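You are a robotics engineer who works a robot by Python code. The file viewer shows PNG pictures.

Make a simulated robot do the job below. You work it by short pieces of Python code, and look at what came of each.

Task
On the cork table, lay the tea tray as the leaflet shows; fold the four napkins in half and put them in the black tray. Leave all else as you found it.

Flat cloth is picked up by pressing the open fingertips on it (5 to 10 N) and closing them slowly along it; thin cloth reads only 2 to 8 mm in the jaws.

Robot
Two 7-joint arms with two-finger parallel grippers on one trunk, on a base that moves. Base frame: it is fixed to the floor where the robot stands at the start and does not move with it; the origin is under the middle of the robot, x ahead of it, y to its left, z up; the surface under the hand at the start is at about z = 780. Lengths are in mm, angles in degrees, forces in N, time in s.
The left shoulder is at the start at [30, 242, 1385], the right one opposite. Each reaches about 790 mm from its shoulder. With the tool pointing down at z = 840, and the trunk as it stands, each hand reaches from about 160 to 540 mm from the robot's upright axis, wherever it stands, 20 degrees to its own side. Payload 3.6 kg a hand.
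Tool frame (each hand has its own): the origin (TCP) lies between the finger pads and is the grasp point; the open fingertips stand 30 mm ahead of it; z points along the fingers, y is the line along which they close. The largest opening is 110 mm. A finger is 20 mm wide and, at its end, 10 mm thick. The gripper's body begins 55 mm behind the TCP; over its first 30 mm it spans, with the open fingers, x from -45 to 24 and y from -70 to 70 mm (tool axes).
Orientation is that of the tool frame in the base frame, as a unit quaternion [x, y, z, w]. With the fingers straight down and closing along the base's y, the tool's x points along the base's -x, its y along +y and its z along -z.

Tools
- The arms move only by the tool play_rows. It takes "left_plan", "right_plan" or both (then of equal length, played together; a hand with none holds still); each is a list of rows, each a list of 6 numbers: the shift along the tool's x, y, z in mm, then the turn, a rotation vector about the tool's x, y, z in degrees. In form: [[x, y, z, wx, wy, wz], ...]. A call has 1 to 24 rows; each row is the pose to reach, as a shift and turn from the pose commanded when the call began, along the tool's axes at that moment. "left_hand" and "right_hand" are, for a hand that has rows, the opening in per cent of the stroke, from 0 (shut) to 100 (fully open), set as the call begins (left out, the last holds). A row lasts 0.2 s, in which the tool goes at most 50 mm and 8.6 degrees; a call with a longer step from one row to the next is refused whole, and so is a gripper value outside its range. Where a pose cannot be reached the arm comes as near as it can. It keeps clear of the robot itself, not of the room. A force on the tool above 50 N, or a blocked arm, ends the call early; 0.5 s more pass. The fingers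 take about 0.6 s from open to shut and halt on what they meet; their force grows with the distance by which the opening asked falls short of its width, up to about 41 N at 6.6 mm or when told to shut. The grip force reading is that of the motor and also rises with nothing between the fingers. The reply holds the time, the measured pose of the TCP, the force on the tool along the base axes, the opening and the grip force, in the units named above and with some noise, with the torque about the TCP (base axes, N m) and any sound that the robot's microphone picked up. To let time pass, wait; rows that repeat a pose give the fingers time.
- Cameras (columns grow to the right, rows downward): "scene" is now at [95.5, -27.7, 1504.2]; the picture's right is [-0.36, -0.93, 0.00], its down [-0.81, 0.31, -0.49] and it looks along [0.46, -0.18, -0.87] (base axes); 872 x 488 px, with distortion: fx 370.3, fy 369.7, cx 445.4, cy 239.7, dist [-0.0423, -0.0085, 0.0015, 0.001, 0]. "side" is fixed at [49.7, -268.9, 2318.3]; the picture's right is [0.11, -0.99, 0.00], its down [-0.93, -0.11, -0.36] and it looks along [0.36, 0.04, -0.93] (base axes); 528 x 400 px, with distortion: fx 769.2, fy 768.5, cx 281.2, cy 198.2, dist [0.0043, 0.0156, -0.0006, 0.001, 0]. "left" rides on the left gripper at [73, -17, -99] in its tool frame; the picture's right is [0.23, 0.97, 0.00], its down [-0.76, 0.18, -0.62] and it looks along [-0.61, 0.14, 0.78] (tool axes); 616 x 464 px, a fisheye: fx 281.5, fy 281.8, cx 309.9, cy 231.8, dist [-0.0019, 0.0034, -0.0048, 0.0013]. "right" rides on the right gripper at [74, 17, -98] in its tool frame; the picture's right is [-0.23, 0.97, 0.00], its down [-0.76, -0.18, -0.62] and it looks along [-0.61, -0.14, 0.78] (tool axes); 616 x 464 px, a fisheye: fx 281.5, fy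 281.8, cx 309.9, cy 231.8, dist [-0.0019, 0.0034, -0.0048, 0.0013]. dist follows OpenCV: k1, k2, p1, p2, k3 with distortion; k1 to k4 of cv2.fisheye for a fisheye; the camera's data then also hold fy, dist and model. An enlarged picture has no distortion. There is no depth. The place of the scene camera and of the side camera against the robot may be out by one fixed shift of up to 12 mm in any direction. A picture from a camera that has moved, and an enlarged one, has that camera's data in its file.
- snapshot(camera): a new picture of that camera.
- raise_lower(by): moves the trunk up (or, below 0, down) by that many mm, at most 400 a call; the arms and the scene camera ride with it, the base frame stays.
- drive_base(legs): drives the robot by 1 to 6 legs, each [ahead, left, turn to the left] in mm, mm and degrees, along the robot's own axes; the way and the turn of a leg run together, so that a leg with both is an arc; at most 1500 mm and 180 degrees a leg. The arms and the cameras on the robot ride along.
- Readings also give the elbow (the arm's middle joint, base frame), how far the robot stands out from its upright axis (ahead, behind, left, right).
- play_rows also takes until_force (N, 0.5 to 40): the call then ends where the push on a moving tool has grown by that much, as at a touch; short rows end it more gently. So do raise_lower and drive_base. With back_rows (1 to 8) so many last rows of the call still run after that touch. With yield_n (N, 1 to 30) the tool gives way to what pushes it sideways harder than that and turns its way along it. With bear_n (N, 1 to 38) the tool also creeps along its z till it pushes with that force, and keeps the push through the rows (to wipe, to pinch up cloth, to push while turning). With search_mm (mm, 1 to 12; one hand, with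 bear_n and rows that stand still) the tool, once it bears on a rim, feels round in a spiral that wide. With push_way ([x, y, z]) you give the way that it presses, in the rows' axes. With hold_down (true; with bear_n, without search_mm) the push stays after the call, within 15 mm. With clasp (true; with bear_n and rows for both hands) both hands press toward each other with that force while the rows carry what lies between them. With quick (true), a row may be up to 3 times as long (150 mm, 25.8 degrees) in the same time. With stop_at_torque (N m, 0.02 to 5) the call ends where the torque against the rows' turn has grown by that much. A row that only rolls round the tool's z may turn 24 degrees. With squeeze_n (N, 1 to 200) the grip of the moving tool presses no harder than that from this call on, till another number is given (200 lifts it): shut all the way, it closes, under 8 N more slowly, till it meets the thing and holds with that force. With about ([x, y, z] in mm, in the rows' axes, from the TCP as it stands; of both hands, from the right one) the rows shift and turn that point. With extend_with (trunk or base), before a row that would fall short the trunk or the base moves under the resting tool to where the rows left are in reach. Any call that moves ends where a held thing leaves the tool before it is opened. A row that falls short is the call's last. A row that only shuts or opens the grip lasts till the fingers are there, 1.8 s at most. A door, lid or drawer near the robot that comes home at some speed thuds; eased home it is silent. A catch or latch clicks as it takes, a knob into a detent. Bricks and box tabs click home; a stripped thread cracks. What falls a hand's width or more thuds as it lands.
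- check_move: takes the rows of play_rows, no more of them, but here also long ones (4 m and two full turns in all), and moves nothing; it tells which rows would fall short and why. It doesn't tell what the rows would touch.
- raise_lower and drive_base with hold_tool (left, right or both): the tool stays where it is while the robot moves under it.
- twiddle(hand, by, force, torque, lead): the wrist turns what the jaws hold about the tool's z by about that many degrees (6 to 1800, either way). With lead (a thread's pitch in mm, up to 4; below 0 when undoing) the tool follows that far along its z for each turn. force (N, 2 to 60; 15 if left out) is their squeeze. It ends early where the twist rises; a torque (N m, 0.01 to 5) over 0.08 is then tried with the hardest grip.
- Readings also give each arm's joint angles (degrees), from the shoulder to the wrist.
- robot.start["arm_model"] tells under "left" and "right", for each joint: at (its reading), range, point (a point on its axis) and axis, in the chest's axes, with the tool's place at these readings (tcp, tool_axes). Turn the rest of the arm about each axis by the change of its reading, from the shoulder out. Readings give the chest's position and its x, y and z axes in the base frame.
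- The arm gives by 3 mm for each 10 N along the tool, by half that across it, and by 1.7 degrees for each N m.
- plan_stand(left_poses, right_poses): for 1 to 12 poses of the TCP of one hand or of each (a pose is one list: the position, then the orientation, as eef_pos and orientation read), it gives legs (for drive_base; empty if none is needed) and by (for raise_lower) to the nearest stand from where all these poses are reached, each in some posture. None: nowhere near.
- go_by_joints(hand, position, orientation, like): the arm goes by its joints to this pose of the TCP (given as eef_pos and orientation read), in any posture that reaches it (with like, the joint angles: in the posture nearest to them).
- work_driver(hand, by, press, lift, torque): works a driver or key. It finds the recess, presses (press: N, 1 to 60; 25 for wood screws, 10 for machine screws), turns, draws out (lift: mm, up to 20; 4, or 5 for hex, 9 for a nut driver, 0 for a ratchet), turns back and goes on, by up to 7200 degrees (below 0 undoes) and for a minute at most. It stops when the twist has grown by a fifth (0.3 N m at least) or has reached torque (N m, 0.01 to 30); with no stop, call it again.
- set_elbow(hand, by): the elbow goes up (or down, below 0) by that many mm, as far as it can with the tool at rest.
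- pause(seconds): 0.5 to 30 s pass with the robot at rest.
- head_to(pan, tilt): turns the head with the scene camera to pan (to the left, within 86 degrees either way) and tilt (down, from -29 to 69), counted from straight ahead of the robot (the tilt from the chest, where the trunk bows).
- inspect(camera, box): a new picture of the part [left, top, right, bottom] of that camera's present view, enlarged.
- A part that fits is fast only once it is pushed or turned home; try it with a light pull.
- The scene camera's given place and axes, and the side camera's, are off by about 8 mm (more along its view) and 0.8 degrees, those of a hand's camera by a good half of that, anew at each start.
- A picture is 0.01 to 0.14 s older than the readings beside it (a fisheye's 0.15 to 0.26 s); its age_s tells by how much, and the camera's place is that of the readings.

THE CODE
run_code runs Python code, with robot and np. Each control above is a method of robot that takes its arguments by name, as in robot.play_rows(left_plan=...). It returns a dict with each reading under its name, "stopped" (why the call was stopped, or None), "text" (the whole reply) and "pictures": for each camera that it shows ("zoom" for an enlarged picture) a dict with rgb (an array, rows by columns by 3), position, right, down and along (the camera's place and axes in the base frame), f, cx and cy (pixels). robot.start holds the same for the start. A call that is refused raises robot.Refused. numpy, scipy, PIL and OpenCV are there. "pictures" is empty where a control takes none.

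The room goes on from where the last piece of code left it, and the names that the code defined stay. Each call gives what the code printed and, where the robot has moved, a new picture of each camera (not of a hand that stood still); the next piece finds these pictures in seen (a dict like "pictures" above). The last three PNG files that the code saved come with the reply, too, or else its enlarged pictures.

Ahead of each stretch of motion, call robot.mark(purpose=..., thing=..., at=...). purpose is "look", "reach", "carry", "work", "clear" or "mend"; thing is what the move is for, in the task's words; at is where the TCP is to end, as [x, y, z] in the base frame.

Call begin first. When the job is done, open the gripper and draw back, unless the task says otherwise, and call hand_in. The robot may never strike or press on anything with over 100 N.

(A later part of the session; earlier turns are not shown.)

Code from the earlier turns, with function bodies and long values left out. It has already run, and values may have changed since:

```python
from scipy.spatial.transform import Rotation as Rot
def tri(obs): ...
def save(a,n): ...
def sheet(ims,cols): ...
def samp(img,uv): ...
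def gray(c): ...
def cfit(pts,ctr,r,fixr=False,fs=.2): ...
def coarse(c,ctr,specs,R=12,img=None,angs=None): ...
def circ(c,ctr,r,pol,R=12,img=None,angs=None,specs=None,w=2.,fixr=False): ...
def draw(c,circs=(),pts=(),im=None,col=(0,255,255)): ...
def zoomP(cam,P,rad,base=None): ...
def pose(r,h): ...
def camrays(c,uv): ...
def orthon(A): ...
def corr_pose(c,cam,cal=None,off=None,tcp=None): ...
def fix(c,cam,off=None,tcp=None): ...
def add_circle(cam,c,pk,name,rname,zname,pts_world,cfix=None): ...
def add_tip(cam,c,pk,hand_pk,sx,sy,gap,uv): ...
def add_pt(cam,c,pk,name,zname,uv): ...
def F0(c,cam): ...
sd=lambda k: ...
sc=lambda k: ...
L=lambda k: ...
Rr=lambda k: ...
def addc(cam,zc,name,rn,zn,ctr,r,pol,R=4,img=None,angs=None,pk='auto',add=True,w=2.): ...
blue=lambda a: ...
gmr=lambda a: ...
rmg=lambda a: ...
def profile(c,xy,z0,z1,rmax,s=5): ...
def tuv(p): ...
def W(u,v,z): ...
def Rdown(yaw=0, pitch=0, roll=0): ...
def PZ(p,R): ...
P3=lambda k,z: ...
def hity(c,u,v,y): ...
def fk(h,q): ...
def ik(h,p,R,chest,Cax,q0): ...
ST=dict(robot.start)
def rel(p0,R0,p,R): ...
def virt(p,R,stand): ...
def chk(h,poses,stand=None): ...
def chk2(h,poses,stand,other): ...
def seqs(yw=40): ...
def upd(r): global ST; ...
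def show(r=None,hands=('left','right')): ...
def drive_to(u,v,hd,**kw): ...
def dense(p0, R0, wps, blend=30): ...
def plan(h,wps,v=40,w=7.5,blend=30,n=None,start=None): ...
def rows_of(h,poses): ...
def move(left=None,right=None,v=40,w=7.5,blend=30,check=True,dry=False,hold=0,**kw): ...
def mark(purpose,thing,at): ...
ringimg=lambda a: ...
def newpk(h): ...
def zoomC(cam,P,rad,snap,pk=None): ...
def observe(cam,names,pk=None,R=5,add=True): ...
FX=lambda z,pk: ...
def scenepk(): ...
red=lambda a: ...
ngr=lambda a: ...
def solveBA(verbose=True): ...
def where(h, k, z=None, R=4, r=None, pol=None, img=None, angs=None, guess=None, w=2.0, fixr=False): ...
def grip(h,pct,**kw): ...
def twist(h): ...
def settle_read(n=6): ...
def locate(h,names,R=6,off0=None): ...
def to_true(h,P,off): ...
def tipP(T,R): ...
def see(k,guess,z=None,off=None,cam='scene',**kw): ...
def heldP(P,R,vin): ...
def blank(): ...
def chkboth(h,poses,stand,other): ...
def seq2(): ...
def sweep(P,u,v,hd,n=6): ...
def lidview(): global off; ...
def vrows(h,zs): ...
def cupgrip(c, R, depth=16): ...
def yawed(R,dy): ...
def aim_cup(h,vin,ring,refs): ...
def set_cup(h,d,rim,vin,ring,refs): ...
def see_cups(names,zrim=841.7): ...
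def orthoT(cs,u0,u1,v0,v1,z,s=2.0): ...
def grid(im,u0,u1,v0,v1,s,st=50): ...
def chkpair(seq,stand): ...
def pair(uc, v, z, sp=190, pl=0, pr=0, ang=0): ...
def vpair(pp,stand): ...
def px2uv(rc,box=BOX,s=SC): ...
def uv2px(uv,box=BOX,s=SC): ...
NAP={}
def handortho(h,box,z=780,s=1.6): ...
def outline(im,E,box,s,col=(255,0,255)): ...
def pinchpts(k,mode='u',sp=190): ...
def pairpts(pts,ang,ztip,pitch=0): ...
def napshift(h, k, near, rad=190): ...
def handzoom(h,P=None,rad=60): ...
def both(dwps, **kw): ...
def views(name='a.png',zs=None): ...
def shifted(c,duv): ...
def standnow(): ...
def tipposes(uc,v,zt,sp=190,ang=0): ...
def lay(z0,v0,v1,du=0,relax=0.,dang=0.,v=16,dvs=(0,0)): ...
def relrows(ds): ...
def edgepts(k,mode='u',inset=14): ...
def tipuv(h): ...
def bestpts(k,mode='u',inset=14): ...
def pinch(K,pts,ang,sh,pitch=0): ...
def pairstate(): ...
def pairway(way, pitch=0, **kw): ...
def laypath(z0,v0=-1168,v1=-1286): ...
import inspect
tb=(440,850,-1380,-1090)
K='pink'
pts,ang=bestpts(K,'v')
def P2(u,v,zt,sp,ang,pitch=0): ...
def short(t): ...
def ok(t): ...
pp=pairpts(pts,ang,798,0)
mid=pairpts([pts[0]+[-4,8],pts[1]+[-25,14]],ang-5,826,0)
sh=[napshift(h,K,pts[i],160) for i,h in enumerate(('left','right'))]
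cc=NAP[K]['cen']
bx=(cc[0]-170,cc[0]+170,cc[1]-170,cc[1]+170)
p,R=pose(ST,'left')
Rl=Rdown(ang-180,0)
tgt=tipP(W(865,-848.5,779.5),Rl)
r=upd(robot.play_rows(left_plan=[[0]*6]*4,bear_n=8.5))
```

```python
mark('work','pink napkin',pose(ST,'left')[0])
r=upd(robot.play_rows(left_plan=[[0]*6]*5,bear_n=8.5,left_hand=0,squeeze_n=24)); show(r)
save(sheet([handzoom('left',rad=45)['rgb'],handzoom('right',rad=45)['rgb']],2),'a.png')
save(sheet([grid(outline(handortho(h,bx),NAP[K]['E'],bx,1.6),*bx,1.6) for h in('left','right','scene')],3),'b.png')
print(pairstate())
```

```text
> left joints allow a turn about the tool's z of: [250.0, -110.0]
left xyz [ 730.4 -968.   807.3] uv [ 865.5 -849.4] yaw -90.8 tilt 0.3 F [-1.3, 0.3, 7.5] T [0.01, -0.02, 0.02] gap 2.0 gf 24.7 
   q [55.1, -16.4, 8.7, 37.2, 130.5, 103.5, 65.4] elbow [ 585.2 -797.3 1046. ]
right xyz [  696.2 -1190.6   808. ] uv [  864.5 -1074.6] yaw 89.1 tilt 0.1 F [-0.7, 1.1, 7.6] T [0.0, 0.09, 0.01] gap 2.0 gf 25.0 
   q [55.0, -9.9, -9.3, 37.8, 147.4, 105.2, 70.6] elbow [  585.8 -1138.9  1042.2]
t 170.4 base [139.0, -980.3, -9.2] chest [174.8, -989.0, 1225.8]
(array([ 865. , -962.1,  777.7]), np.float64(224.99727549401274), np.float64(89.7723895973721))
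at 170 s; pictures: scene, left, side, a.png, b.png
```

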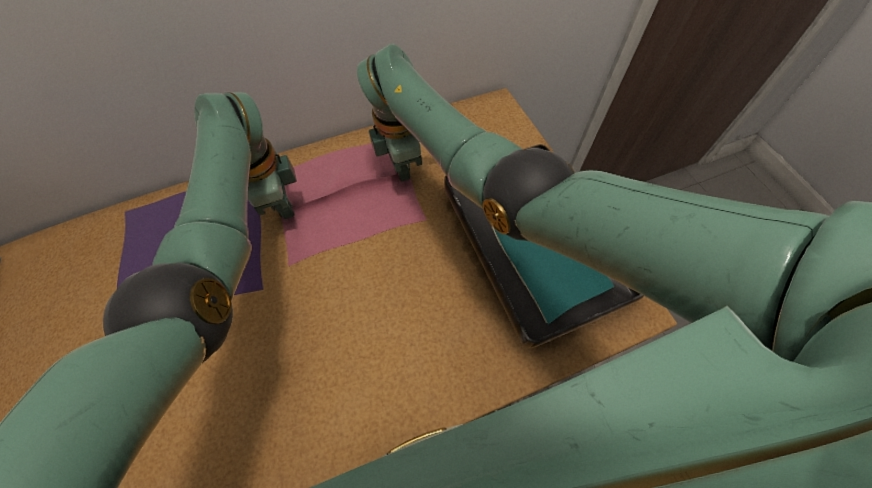

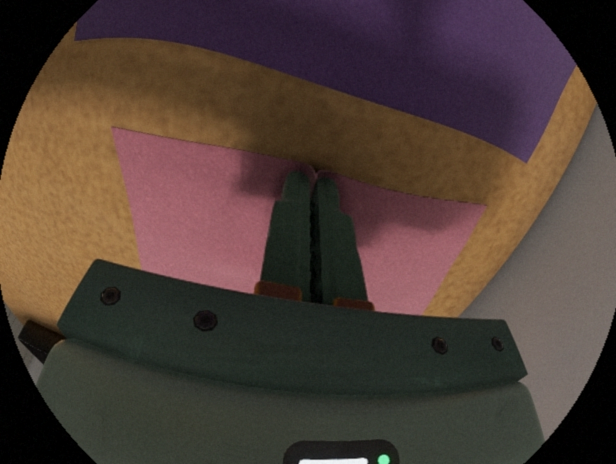

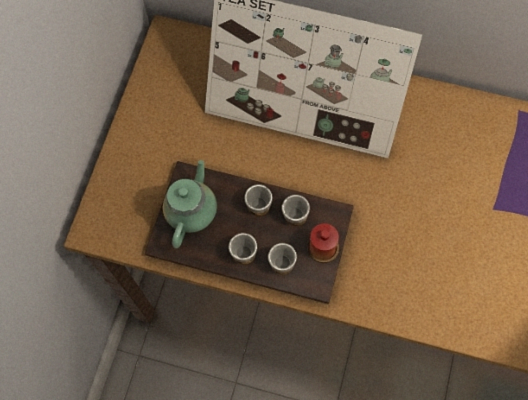

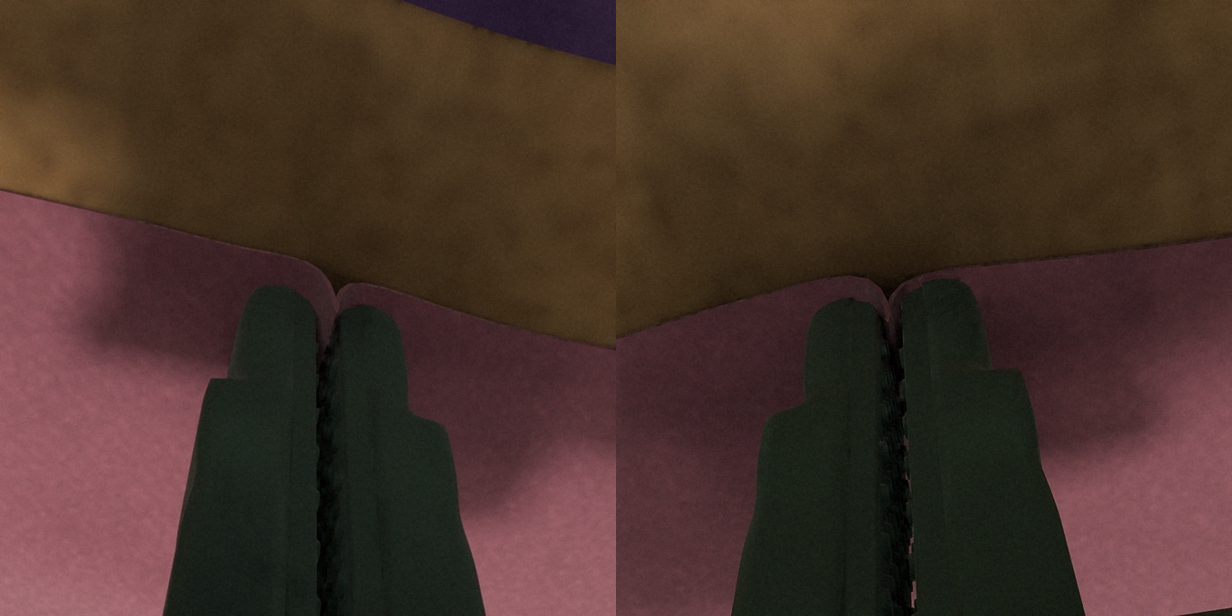

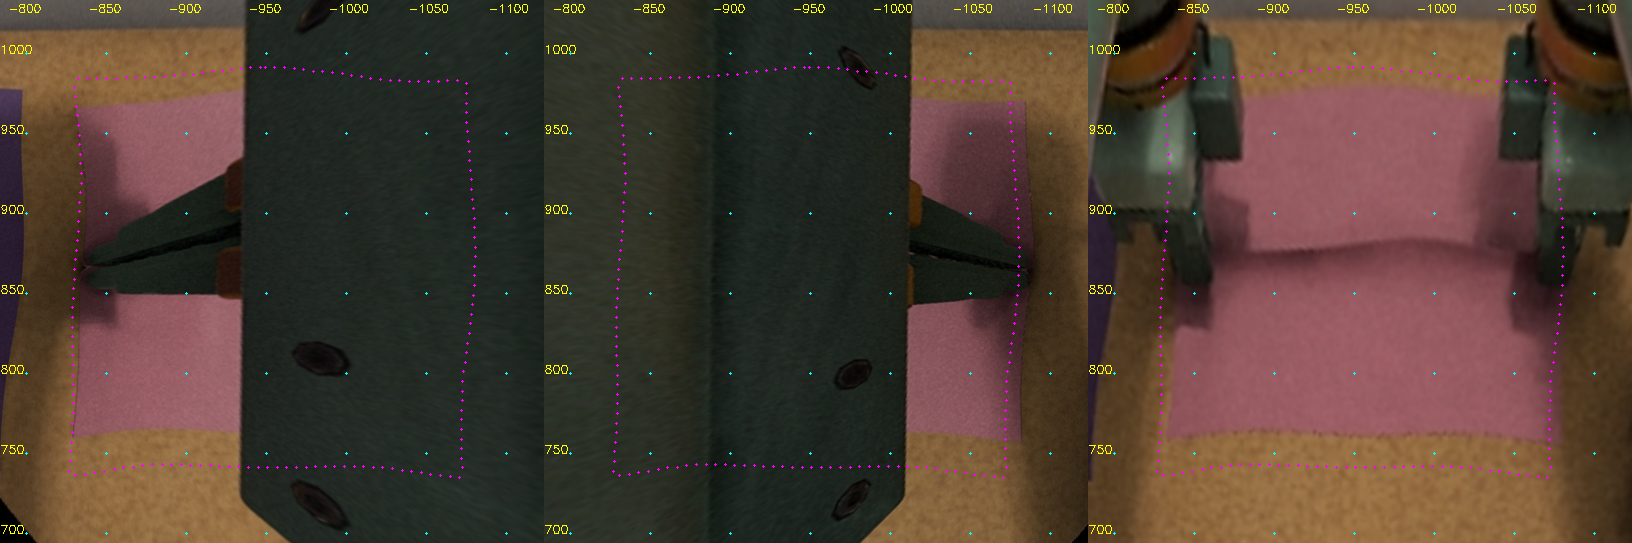

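```python
def carrypos(st,uv=(641,-1160)):
    su,sv,sh_,_=standnow(); d=np.array([uv[0]-st[0],uv[1]-st[1],0]); d=Rot.from_euler('z',sh_-st[2],degrees=True).apply(d)
    return su+d[0],sv+d[1],sh_-st[2]
c0,sp0,a0=pairstate(); dz=standnow()[3]
for st in [(245,-990,-50),(245,-980,-45),(250,-1000,-40),(245,-1010,-40),(250,-1030,-35),(250,-1000,-35),(245,-1060,-30),(235,-1030,-40)]:
    cu,cv,ca=carrypos(st)
    way=[(c0[0],c0[1],830,sp0-1,a0),(c0[0]-5,c0[1],890,sp0-2,a0),((c0[0]+cu)/2,(c0[1]+cv)/2,940,sp0-2,(a0+ca)/2),(cu,cv,952,sp0-2,ca)]
    seq=[P2(*w_) for w_ in way]
    t1=ok(chkpair(seq,standnow()))
    out=[]
    for du,dv in((0,0),(8,8),(-8,-8),(8,-8),(-8,8)):
        s2=[P2(641,-1160,952,sp0-2,0)]+[P2(641,vv,zz,sp0-2,0) for vv,zz in laypath(791,-1167,-1286)]+[P2(641,-1298,850,222,0)]
        out.append(ok(chkpair(s2,(st[0]+du,st[1]+dv,st[2],dz)))[:110])
    print(st,np.round([cu,cv,ca]),t1,out)
```

```text
(245, -990, -50) [ 669. -760.   49.] ok ['ok', 'ok', 'ok', 'ok', 'ok']
(245, -980, -45) [ 691. -801.   44.] ok ['ok', 'ok', 'ok', 'ok', 'ok']
(250, -1000, -40) [ 686. -825.   39.] ok ['ok', 'ok', 'ok', 'ok', 'ok']
(245, -1010, -40) [ 684. -814.   39.] ok ['ok', 'ok', 'ok', 'ok', 'ok']
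(250, -1030, -35) [ 679. -836.   34.] ok ['ok', 'right hand would fall short: row 1 (row 1: joint 5, 6 at its end (1 is at the shoulder); short by 11.0 mm and ', 'ok', 'right hand would fall short: row 1 (row 1: joint 5, 6 at its end (1 is at the shoulder); short by 8.0 mm and 1', 'ok']
(250, -1000, -35) [ 696. -861.   34.] right hand would fall short: row 4 (row 4: joint 5, 6 at its end (1 is at the shoulder); short by 19.0 mm and 3.0 degrees; another posture of the arm reaches the last pose; with extend_with the robot  ['right hand would fall short: row 1 (row 1: joint 5, 6 at its end (1 is at the shoulder); short by 8.0 mm and 1', 'right hand would fall short: row 1 (row 1: joint 5, 6 at its end (1 is at the shoulder); short by 13.0 mm and ', 'ok', 'right hand would fall short: row 1 (row 1: joint 5, 6 at its end (1 is at the shoulder); short by 12.0 mm and ', 'ok']
(245, -1060, -30) [ 677. -842.   29.] right hand would fall short: row 4 (row 4: joint 5, 6, 7 at its end (1 is at the shoulder); short by 11.0 mm and 2.0 degrees; the last pose is in reach with the trunk moved by -50.0 mm; with extend_wi ['right hand would fall short: row 1 (row 1: joint 5, 6, 7 at its end (1 is at the shoulder); short by 7.0 mm an', 'right hand would fall short: row 1 (row 1: joint 5, 6, 7 at its end (1 is at the shoulder); short by 13.0 mm a', 'right hand would fall short: row 1 (row 1: joint 5, 6, 7 at its end (1 is at the shoulder); short by 4.0 mm an', 'right hand would fall short: row 1 (row 1: joint 5, 6, 7 at its end (1 is at the shoulder); short by 13.0 mm a', 'ok']
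(235, -1030, -40) [ 679. -792.   39.] ok ['ok', 'ok', 'ok', 'ok', 'ok']
at 170 s; pictures: scene, side
```

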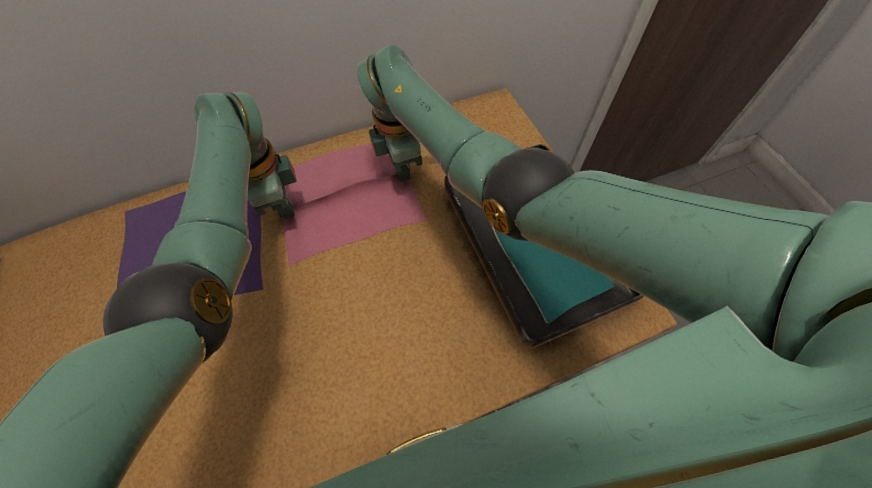

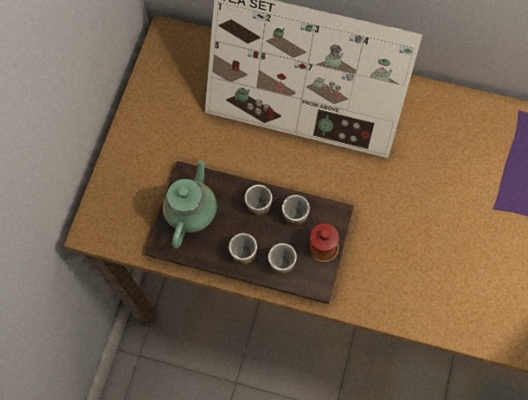

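```python
stT=(247,-990,-43); cu,cv,ca=carrypos(stT); print(cu,cv,ca)
mark('work','pink napkin',P2(cu,cv,952,sp0-2,ca)[0][0])
way=[(c0[0],c0[1],830,sp0-1,a0,10),(c0[0]-2,c0[1],895,sp0-2,a0,20),(c0[0]*.75+cu*.25,c0[1]*.8+cv*.2,935,sp0-2,a0*.78+ca*.22,15),(c0[0]*.5+cu*.5,c0[1]*.52+cv*.48,948,sp0-2,(a0+ca)/2,15),(c0[0]*.25+cu*.75,c0[1]*.26+cv*.74,952,sp0-2,a0*.25+ca*.75,15),(cu,cv,952,sp0-2,ca)]
# one common time line for both hands keeps the spacing true
from scipy.interpolate import PchipInterpolator
def pairflow(way,v=25,pitch=0,**kw):
    c,s,a=pairstate(); A=np.array([(c[0],c[1],c[2],s,a)]+[w_[:5] for w_ in way],float)
    d=np.r_[0,np.cumsum(np.linalg.norm(np.diff(A[:,:3],axis=0),axis=1)+np.abs(np.radians(np.diff(A[:,4])))*s/2*.6)]
    n=min(24,int(np.ceil(d[-1]/v))+2); x=np.linspace(0,1,n+1)[1:]; e=.15
    tt=np.linspace(0,1,400); sp_=np.minimum(1,np.minimum((tt+.02)/e,(1.02-tt)/e)); ss=np.cumsum(sp_); ss=(ss-ss[0])/(ss[-1]-ss[0])
    B=PchipInterpolator(d,A)(np.interp(x,tt,ss)*d[-1]); PP=[P2(*b,pitch) for b in B]
    args={h+'_plan':rows_of(h,[p_[i] for p_ in PP]) for i,h in enumerate(('left','right'))}
    t=robot.check_move(**args)['text']; assert t.startswith('every row'),t
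    return upd(robot.play_rows(**args,**kw))
r=pairflow(way,v=24); show(r); print(pairstate()); views()
```

```text
688.1975494558974 -809.5570985301842 42.3
  > left joints allow a turn about the tool's z of: [180.0, -160.0]
  > right joints allow a turn about the tool's z of: [10.0, -330.0]
left xyz [ 653.3 -841.2  978.5] uv [ 770.5 -735.4] yaw -137.5 tilt 0.3 F [-0.5, 0.8, 0.1] T [-0.11, -0.05, 0.02] gap 2.0 gf 24.9 
   q [53.4, 29.8, -37.1, 99.5, 158.6, 164.6, 10.9] elbow [ 562.8 -573.  1049. ]
right xyz [ 468.5 -963.7  978.4] uv [ 605.8 -883.9] yaw 42.4 tilt 0.3 F [0.1, 0.3, -0.1] T [-0.02, -0.01, 0.03] gap 2.0 gf 25.2 
   q [60.0, -4.4, -68.8, 104.2, 160.8, 165.0, 154.6] elbow [  591.9 -1144.9  1047.9]
t 174.8 base [139.0, -980.3, -9.2] chest [175.9, -988.9, 1225.7]
(array([ 688.1, -809.6,  948.5]), np.float64(221.91504304490923), np.float64(42.1049656695517))
at 175 s; pictures: scene, right, left, side, a.png
```

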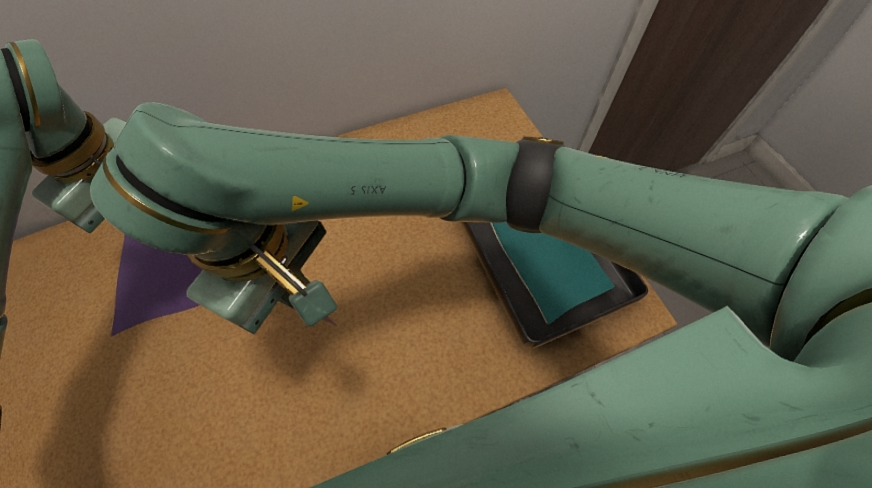

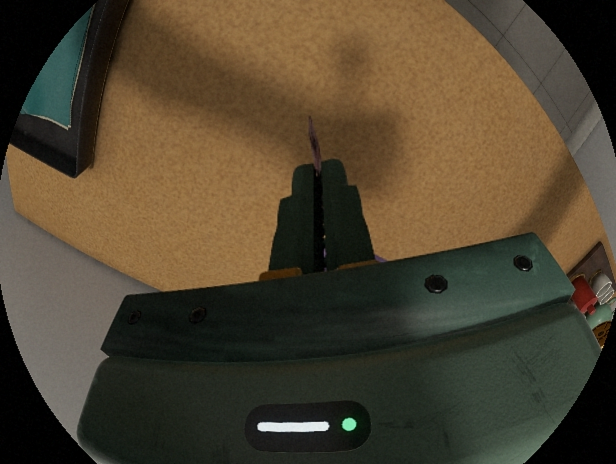

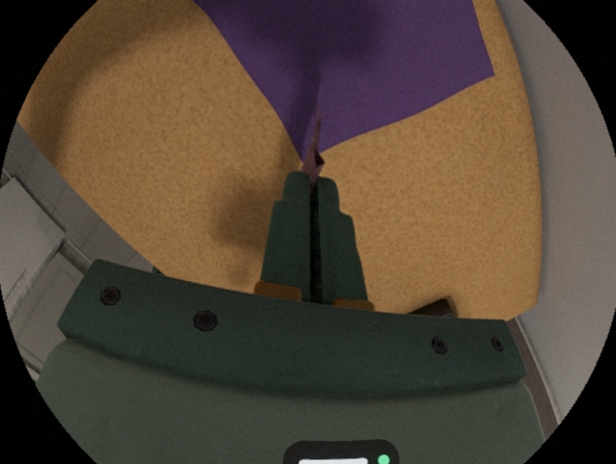

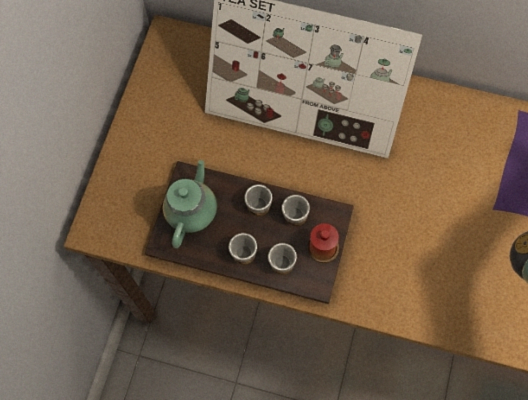

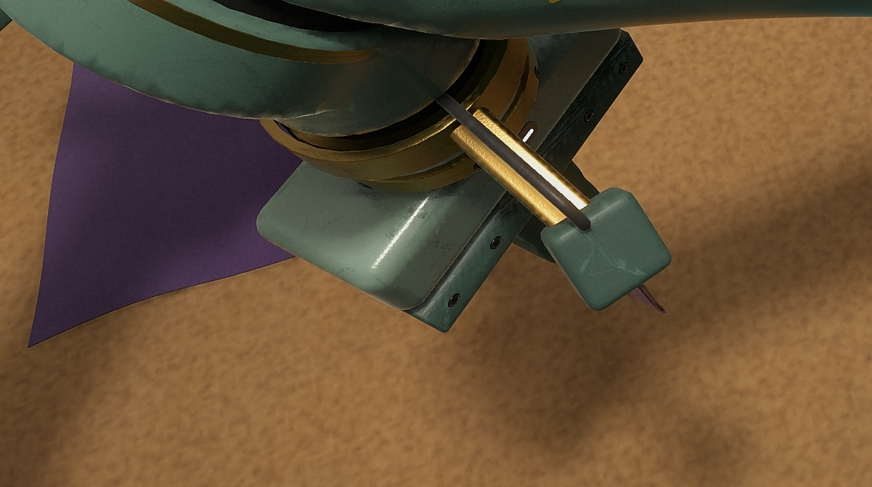

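```python
mark('carry','pink napkin',W(752,-1160,978))
r=drive_to(*stT); show(r); print(r['stopped'],standnow(),pairstate())
views(zs=830)
save(sheet([grid(handortho(h,tb,790),*tb,1.6) for h in('left','right','scene')],3),'b.png')
save(sheet([handzoom('left',rad=75)['rgb'],handzoom('right',rad=75)['rgb']],2),'c.png')
```

```text
left xyz [  572.1 -1263.4   978.4] uv [  752.6 -1165. ] yaw 180.1 tilt 0.3 F [-0.5, 1.1, 0.3] T [-0.12, 0.03, 0.01] gap 2.0 gf 25.1 
   q [53.4, 29.8, -37.1, 99.5, 158.6, 164.6, 10.9] elbow [ 708.6 -906.2 1049. ]
right xyz [  353.3 -1229.3   978.1] uv [  531.1 -1163.6] yaw 0.0 tilt 0.4 F [0.9, -0.1, 0.2] T [0.01, 0.0, 0.03] gap 2.0 gf 25.2 
   q [60.0, -4.4, -68.8, 104.2, 160.8, 165.0, 154.5] elbow [  343.9 -1347.   1048.1]
t 177.5 base [91.2, -1014.9, -51.6] chest [120.4, -1049.7, 1225.9]
None (np.float64(240.21001809404862), np.float64(-990.271981430989), -43.1, -159.29999999999995) (array([  641.8, -1164.3,   948.3]), np.float64(221.6613046637562), np.float64(-0.29143412686573383))
at 179 s; pictures: scene, right, left, side, a.png, b.png, c.png
```

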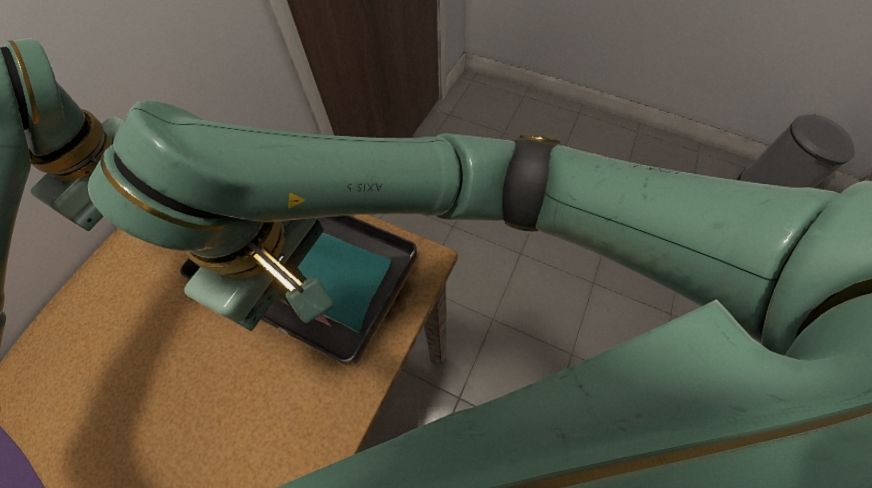

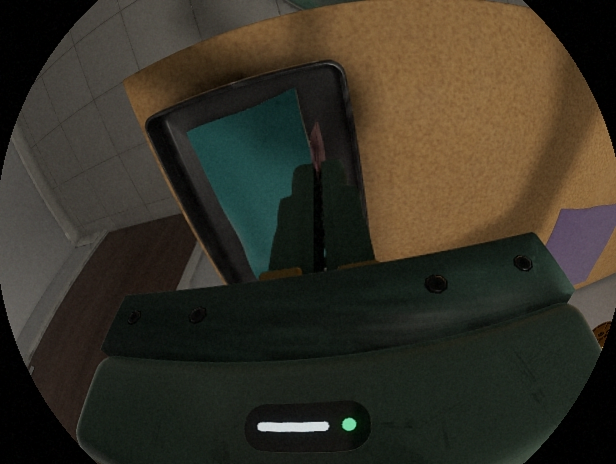

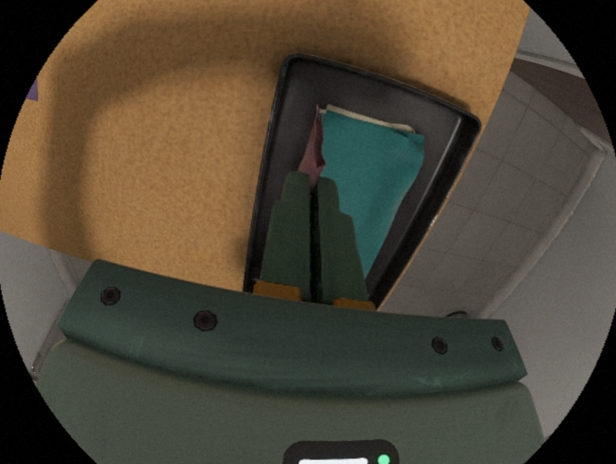

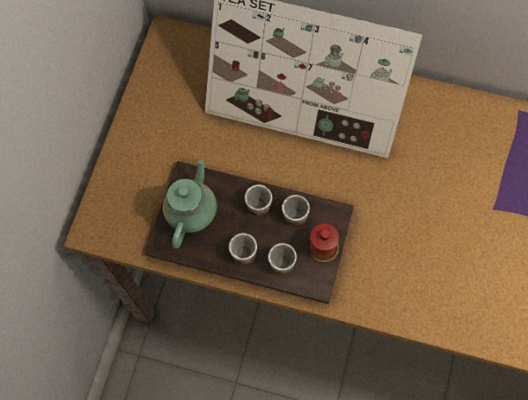

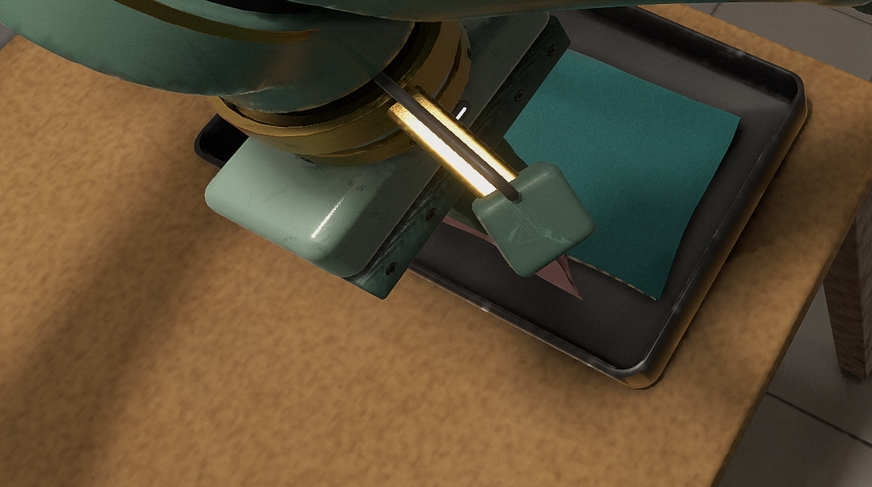

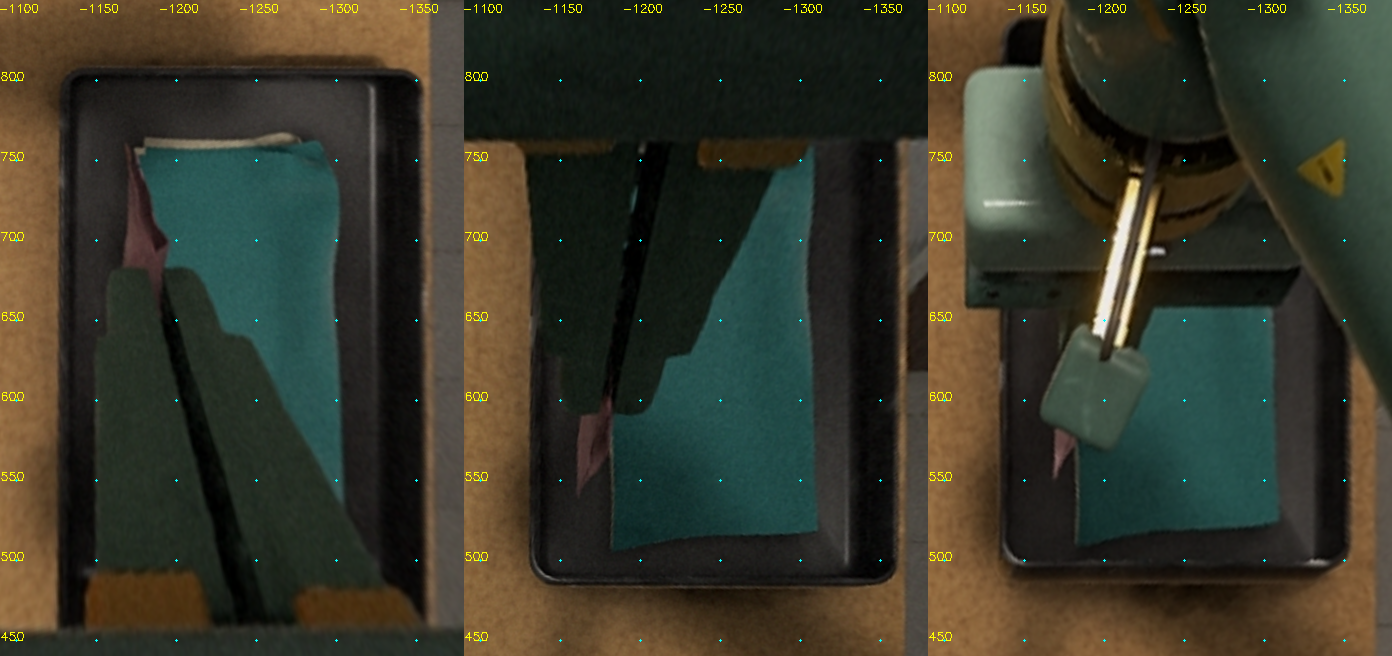

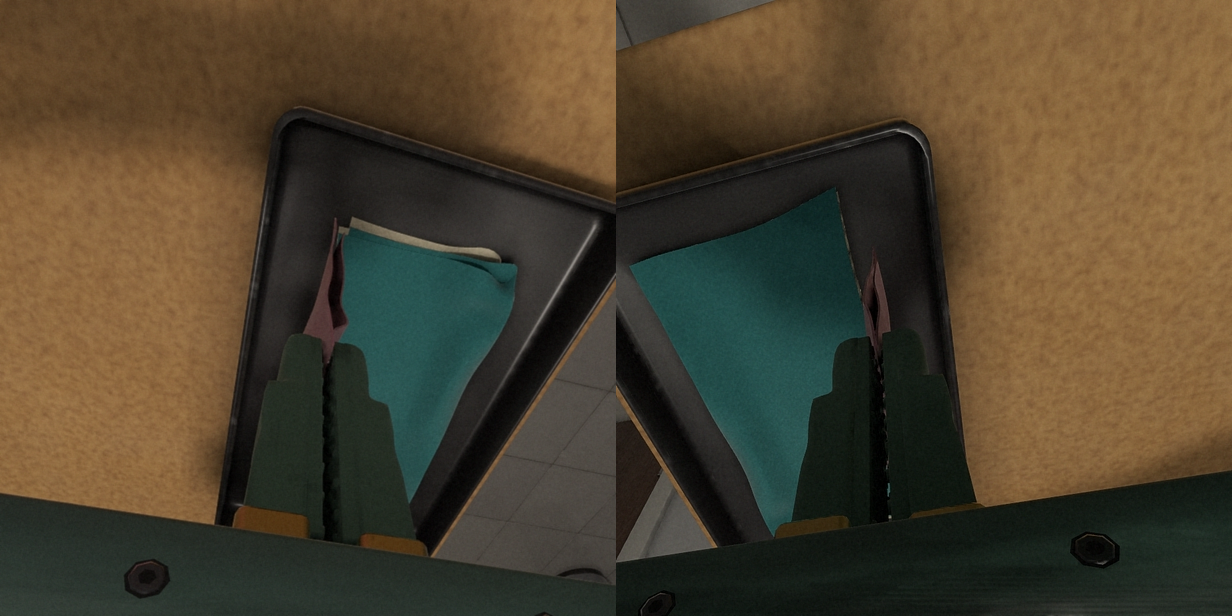

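```python
mark('carry','pink napkin',W(751,-1284,830))
r=lay(791,-1167,-1286,du=-2,dvs=(2.5,-3)); show(r); print(pairstate())
views(zs=795)
save(sheet([grid(handortho(h,tb,794),*tb,1.6) for h in('left','right','scene')],3),'b.png')
save(sheet([handzoom('left',rad=75)['rgb'],handzoom('right',rad=75)['rgb']],2),'c.png')
```

```text
> left joints allow a turn about the tool's z of: [200.0, -170.0]
  > right joints allow a turn about the tool's z of: [60.0, -320.0]
left xyz [  551.9 -1380.2   830.1] uv [  749.8 -1283.5] yaw 180.2 tilt 0.3 F [0.1, 0.7, 0.4] T [-0.08, 0.0, 0.01] gap 2.0 gf 25.0 
   q [47.8, -6.5, -12.1, 56.2, 141.5, 120.8, 15.6] elbow [  589.6 -1042.4  1010. ]
right xyz [  332.8 -1353.    829.7] uv [  529.1 -1288.9] yaw 0.2 tilt 0.5 F [0.1, 0.1, 0.1] T [0.01, 0.01, 0.03] gap 2.0 gf 25.7 
   q [33.5, 1.3, -46.1, 91.1, 147.0, 139.9, 132.4] elbow [  249.3 -1309.5   954.9]
t 182.2 base [91.2, -1014.9, -51.6] chest [119.7, -1050.3, 1226.2]
(array([  639.4, -1286.2,   799.9]), np.float64(221.1354437147215), np.float64(1.4591255280874473))
at 182 s; pictures: scene, right, left, side, a.png, b.png, c.png
```

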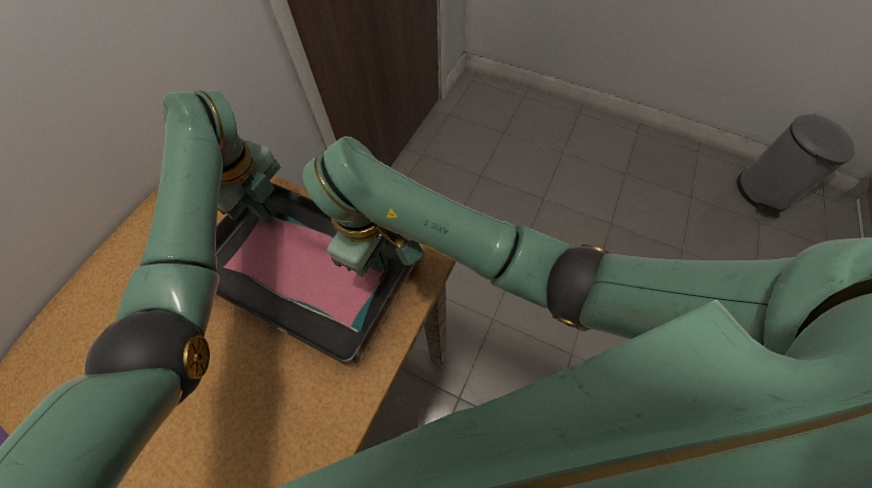

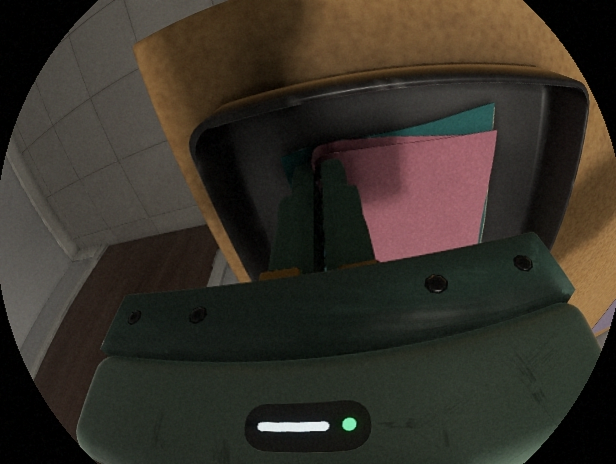

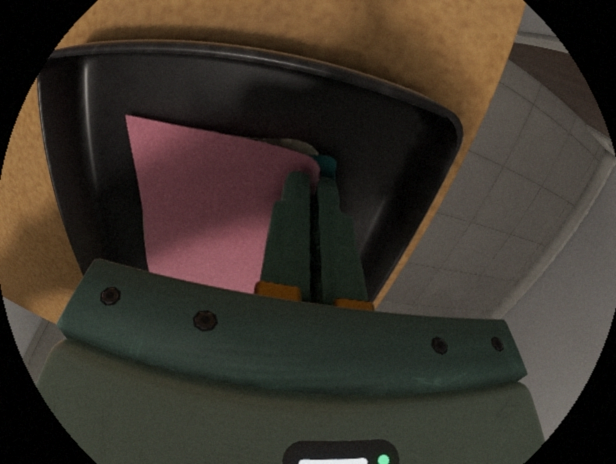

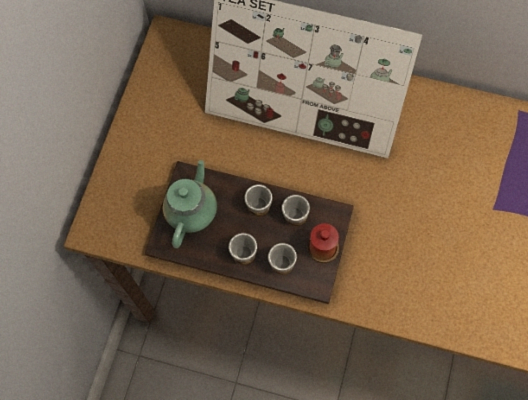

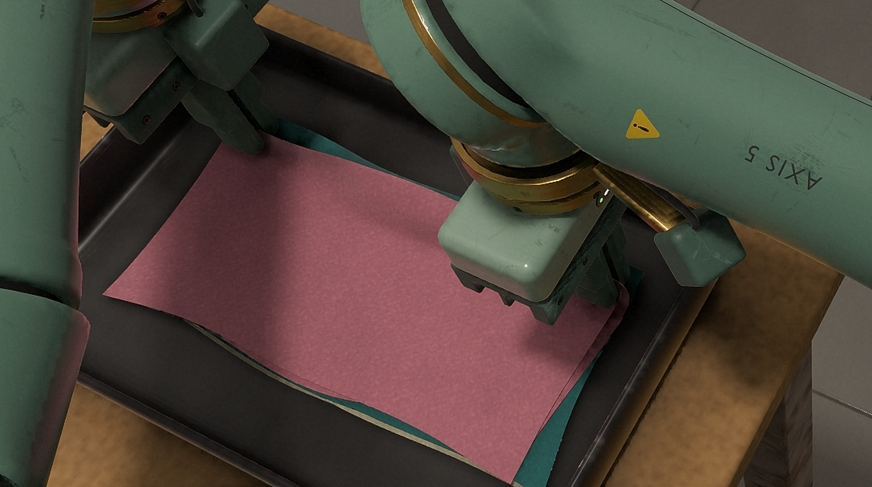

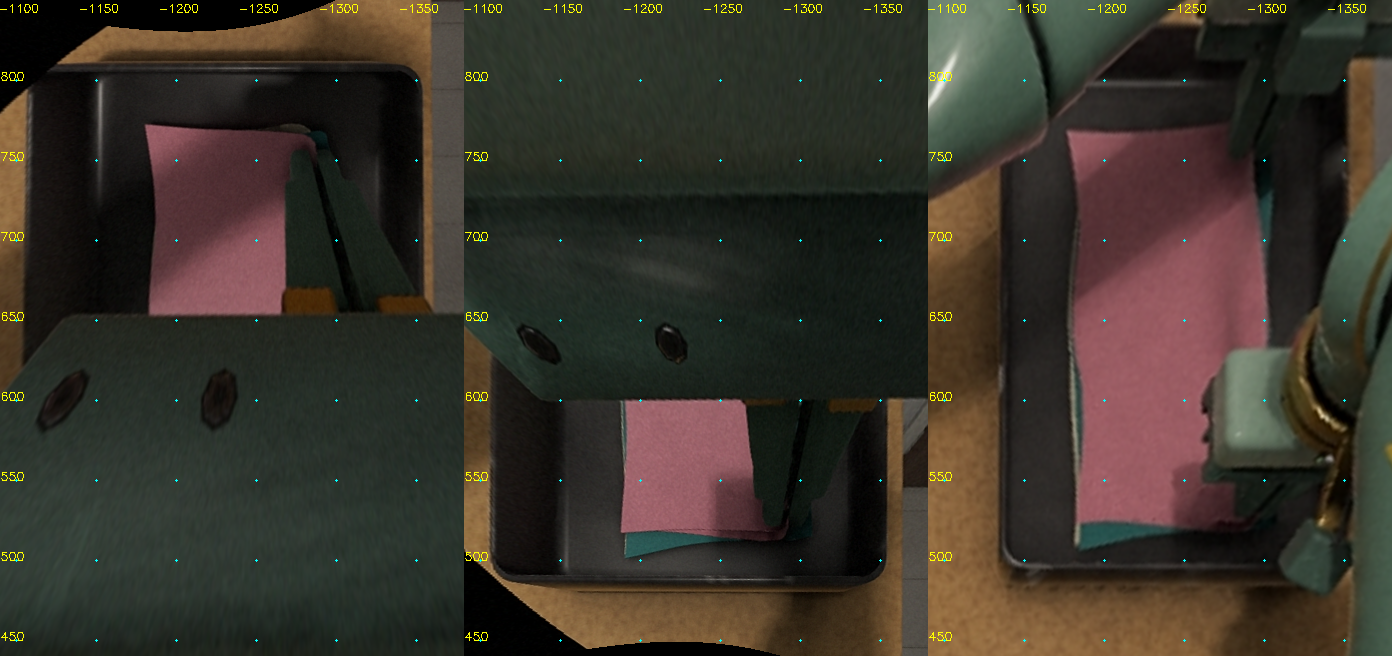

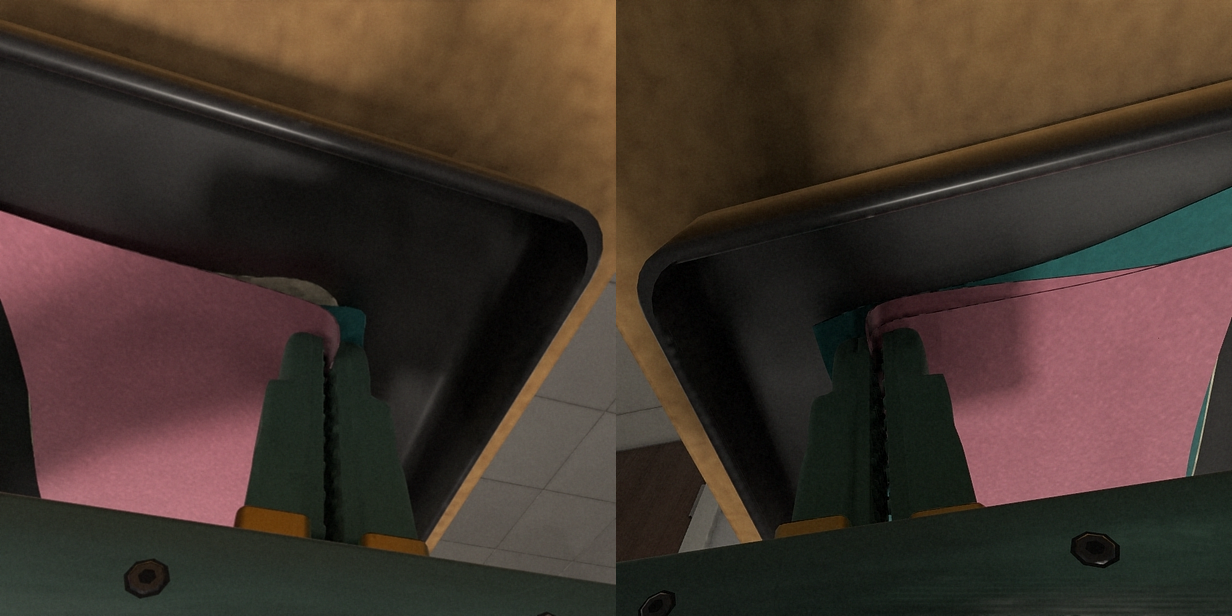

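```python
mark('clear','pink napkin',pose(ST,'left')[0]+W(0,-12,50))
r=upd(robot.play_rows(**relrows([W(0,-2,0),W(0,-6,1),W(0,-10,4),W(0,-12,16),W(0,-12,36),W(0,-12,50)]),left_hand=24,right_hand=24)); show(r)
views(zs=795)
save(sheet([grid(handortho(h,tb,794),*tb,1.6) for h in('left','right','scene')],3),'b.png')
```

```text
> left joints allow a turn about the tool's z of: [190.0, -170.0]
  > right joints allow a turn about the tool's z of: [60.0, -310.0]
left xyz [  549.6 -1392.5   880. ] uv [  749.4 -1296. ] yaw 180.2 tilt 0.2 F [-0.2, 0.9, 0.2] T [-0.12, -0.04, -0.01] gap 26.2 gf 0.0 
   q [51.9, -5.9, -15.3, 59.6, 138.5, 132.0, 11.6] elbow [  602.  -1050.5  1026.1]
right xyz [  330.6 -1364.6   879.7] uv [  528.7 -1300.7] yaw 0.1 tilt 0.4 F [0.0, 0.0, 0.1] T [0.02, 0.0, 0.0] gap 26.2 gf 0.0 
   q [39.9, 4.0, -47.6, 96.5, 143.8, 154.2, 125.9] elbow [  259.8 -1340.2   973.2]
t 183.8 base [91.2, -1014.9, -51.6] chest [120.0, -1050.6, 1225.0]
at 184 s; pictures: scene, right, left, side, a.png, b.png
```

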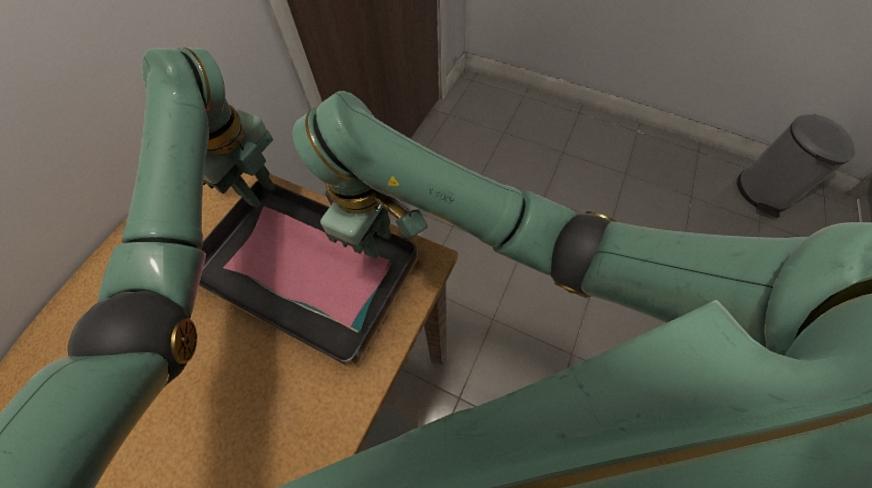

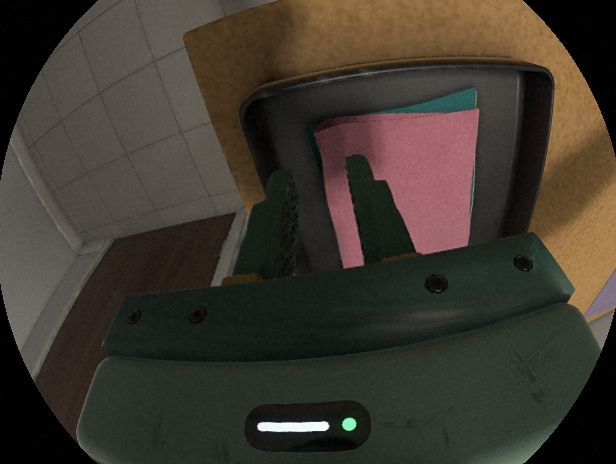

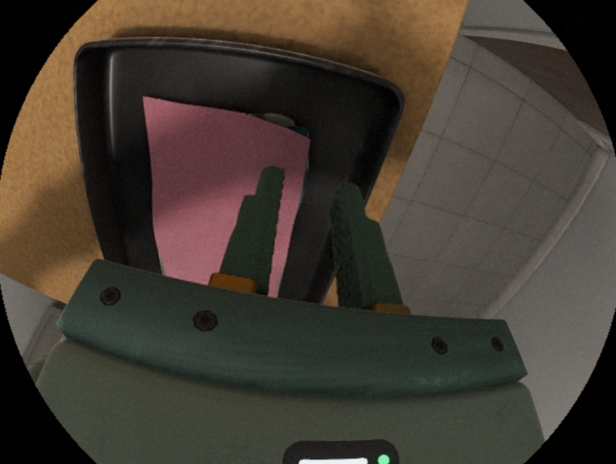

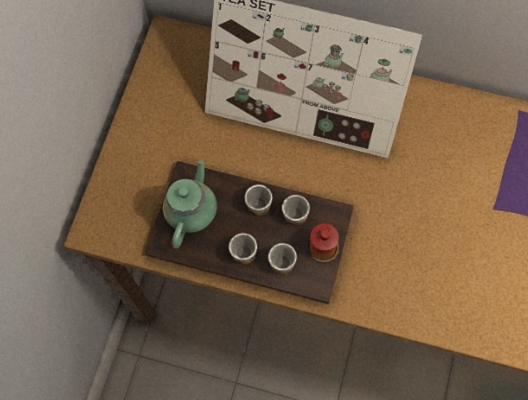

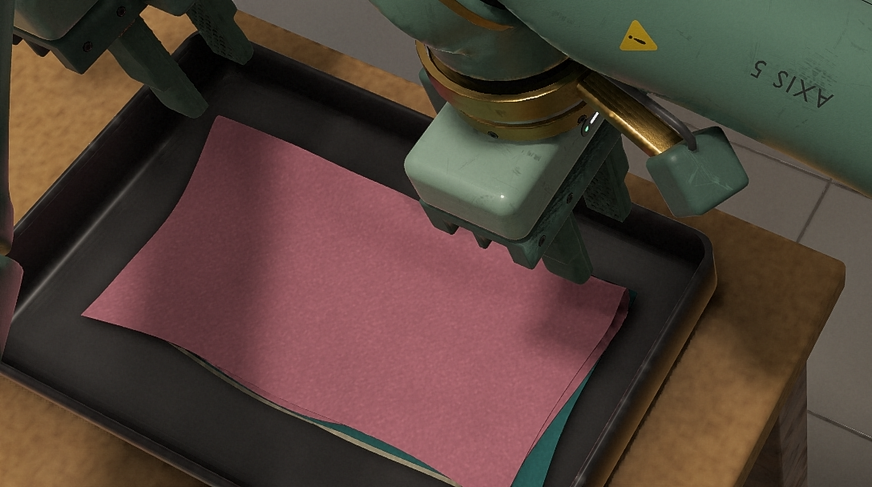

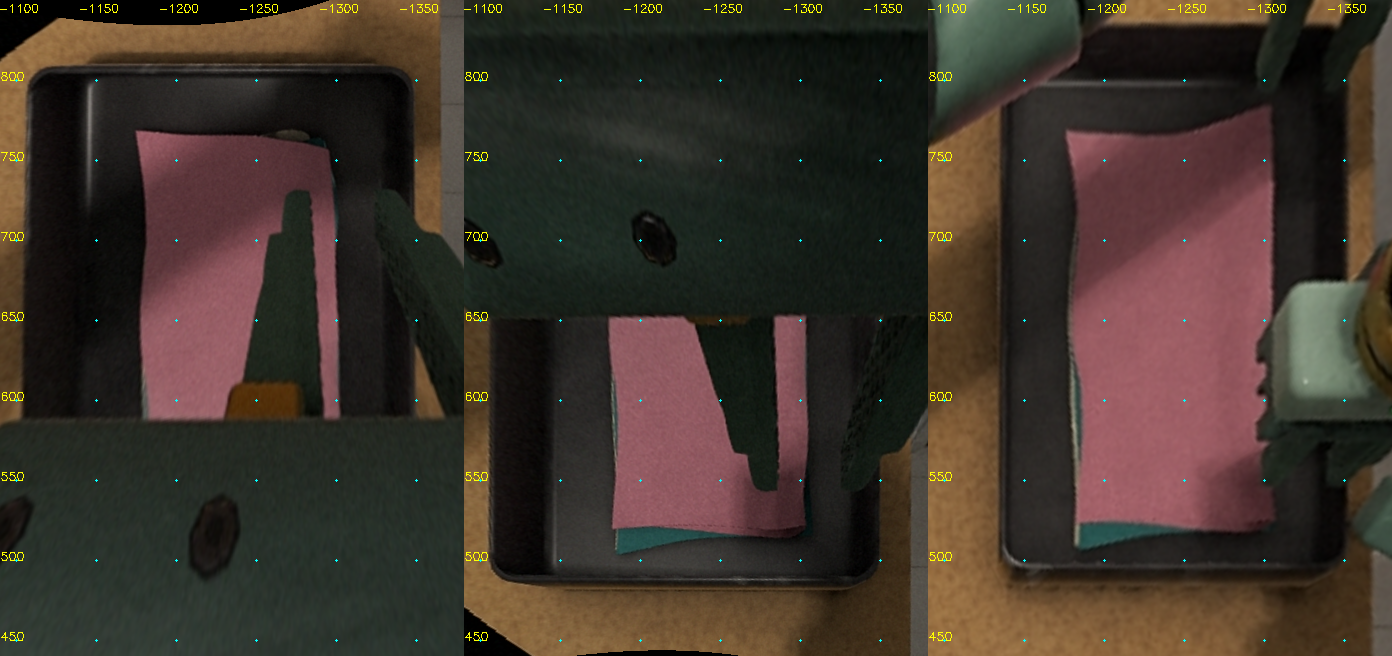

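```python
P=W(762,-1285,805)
snap=robot.snapshot(camera='scene')['pictures']['scene']; zs=fix(zoomC('scene',P,70,snap),'scene'); save(zs['rgb'],'a.png')
zl=handzoom('left',P,50); save(zl['rgb'],'b.png')
print(tuv(zs['position']),tuv(zl['position']))
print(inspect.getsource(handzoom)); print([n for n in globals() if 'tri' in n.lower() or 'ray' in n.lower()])
```

```text
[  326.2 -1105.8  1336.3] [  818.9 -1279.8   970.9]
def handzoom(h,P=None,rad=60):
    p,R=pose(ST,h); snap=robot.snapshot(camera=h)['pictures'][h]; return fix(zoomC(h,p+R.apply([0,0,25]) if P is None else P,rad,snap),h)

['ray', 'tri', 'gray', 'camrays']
at 184 s; pictures: a.png, b.png
```

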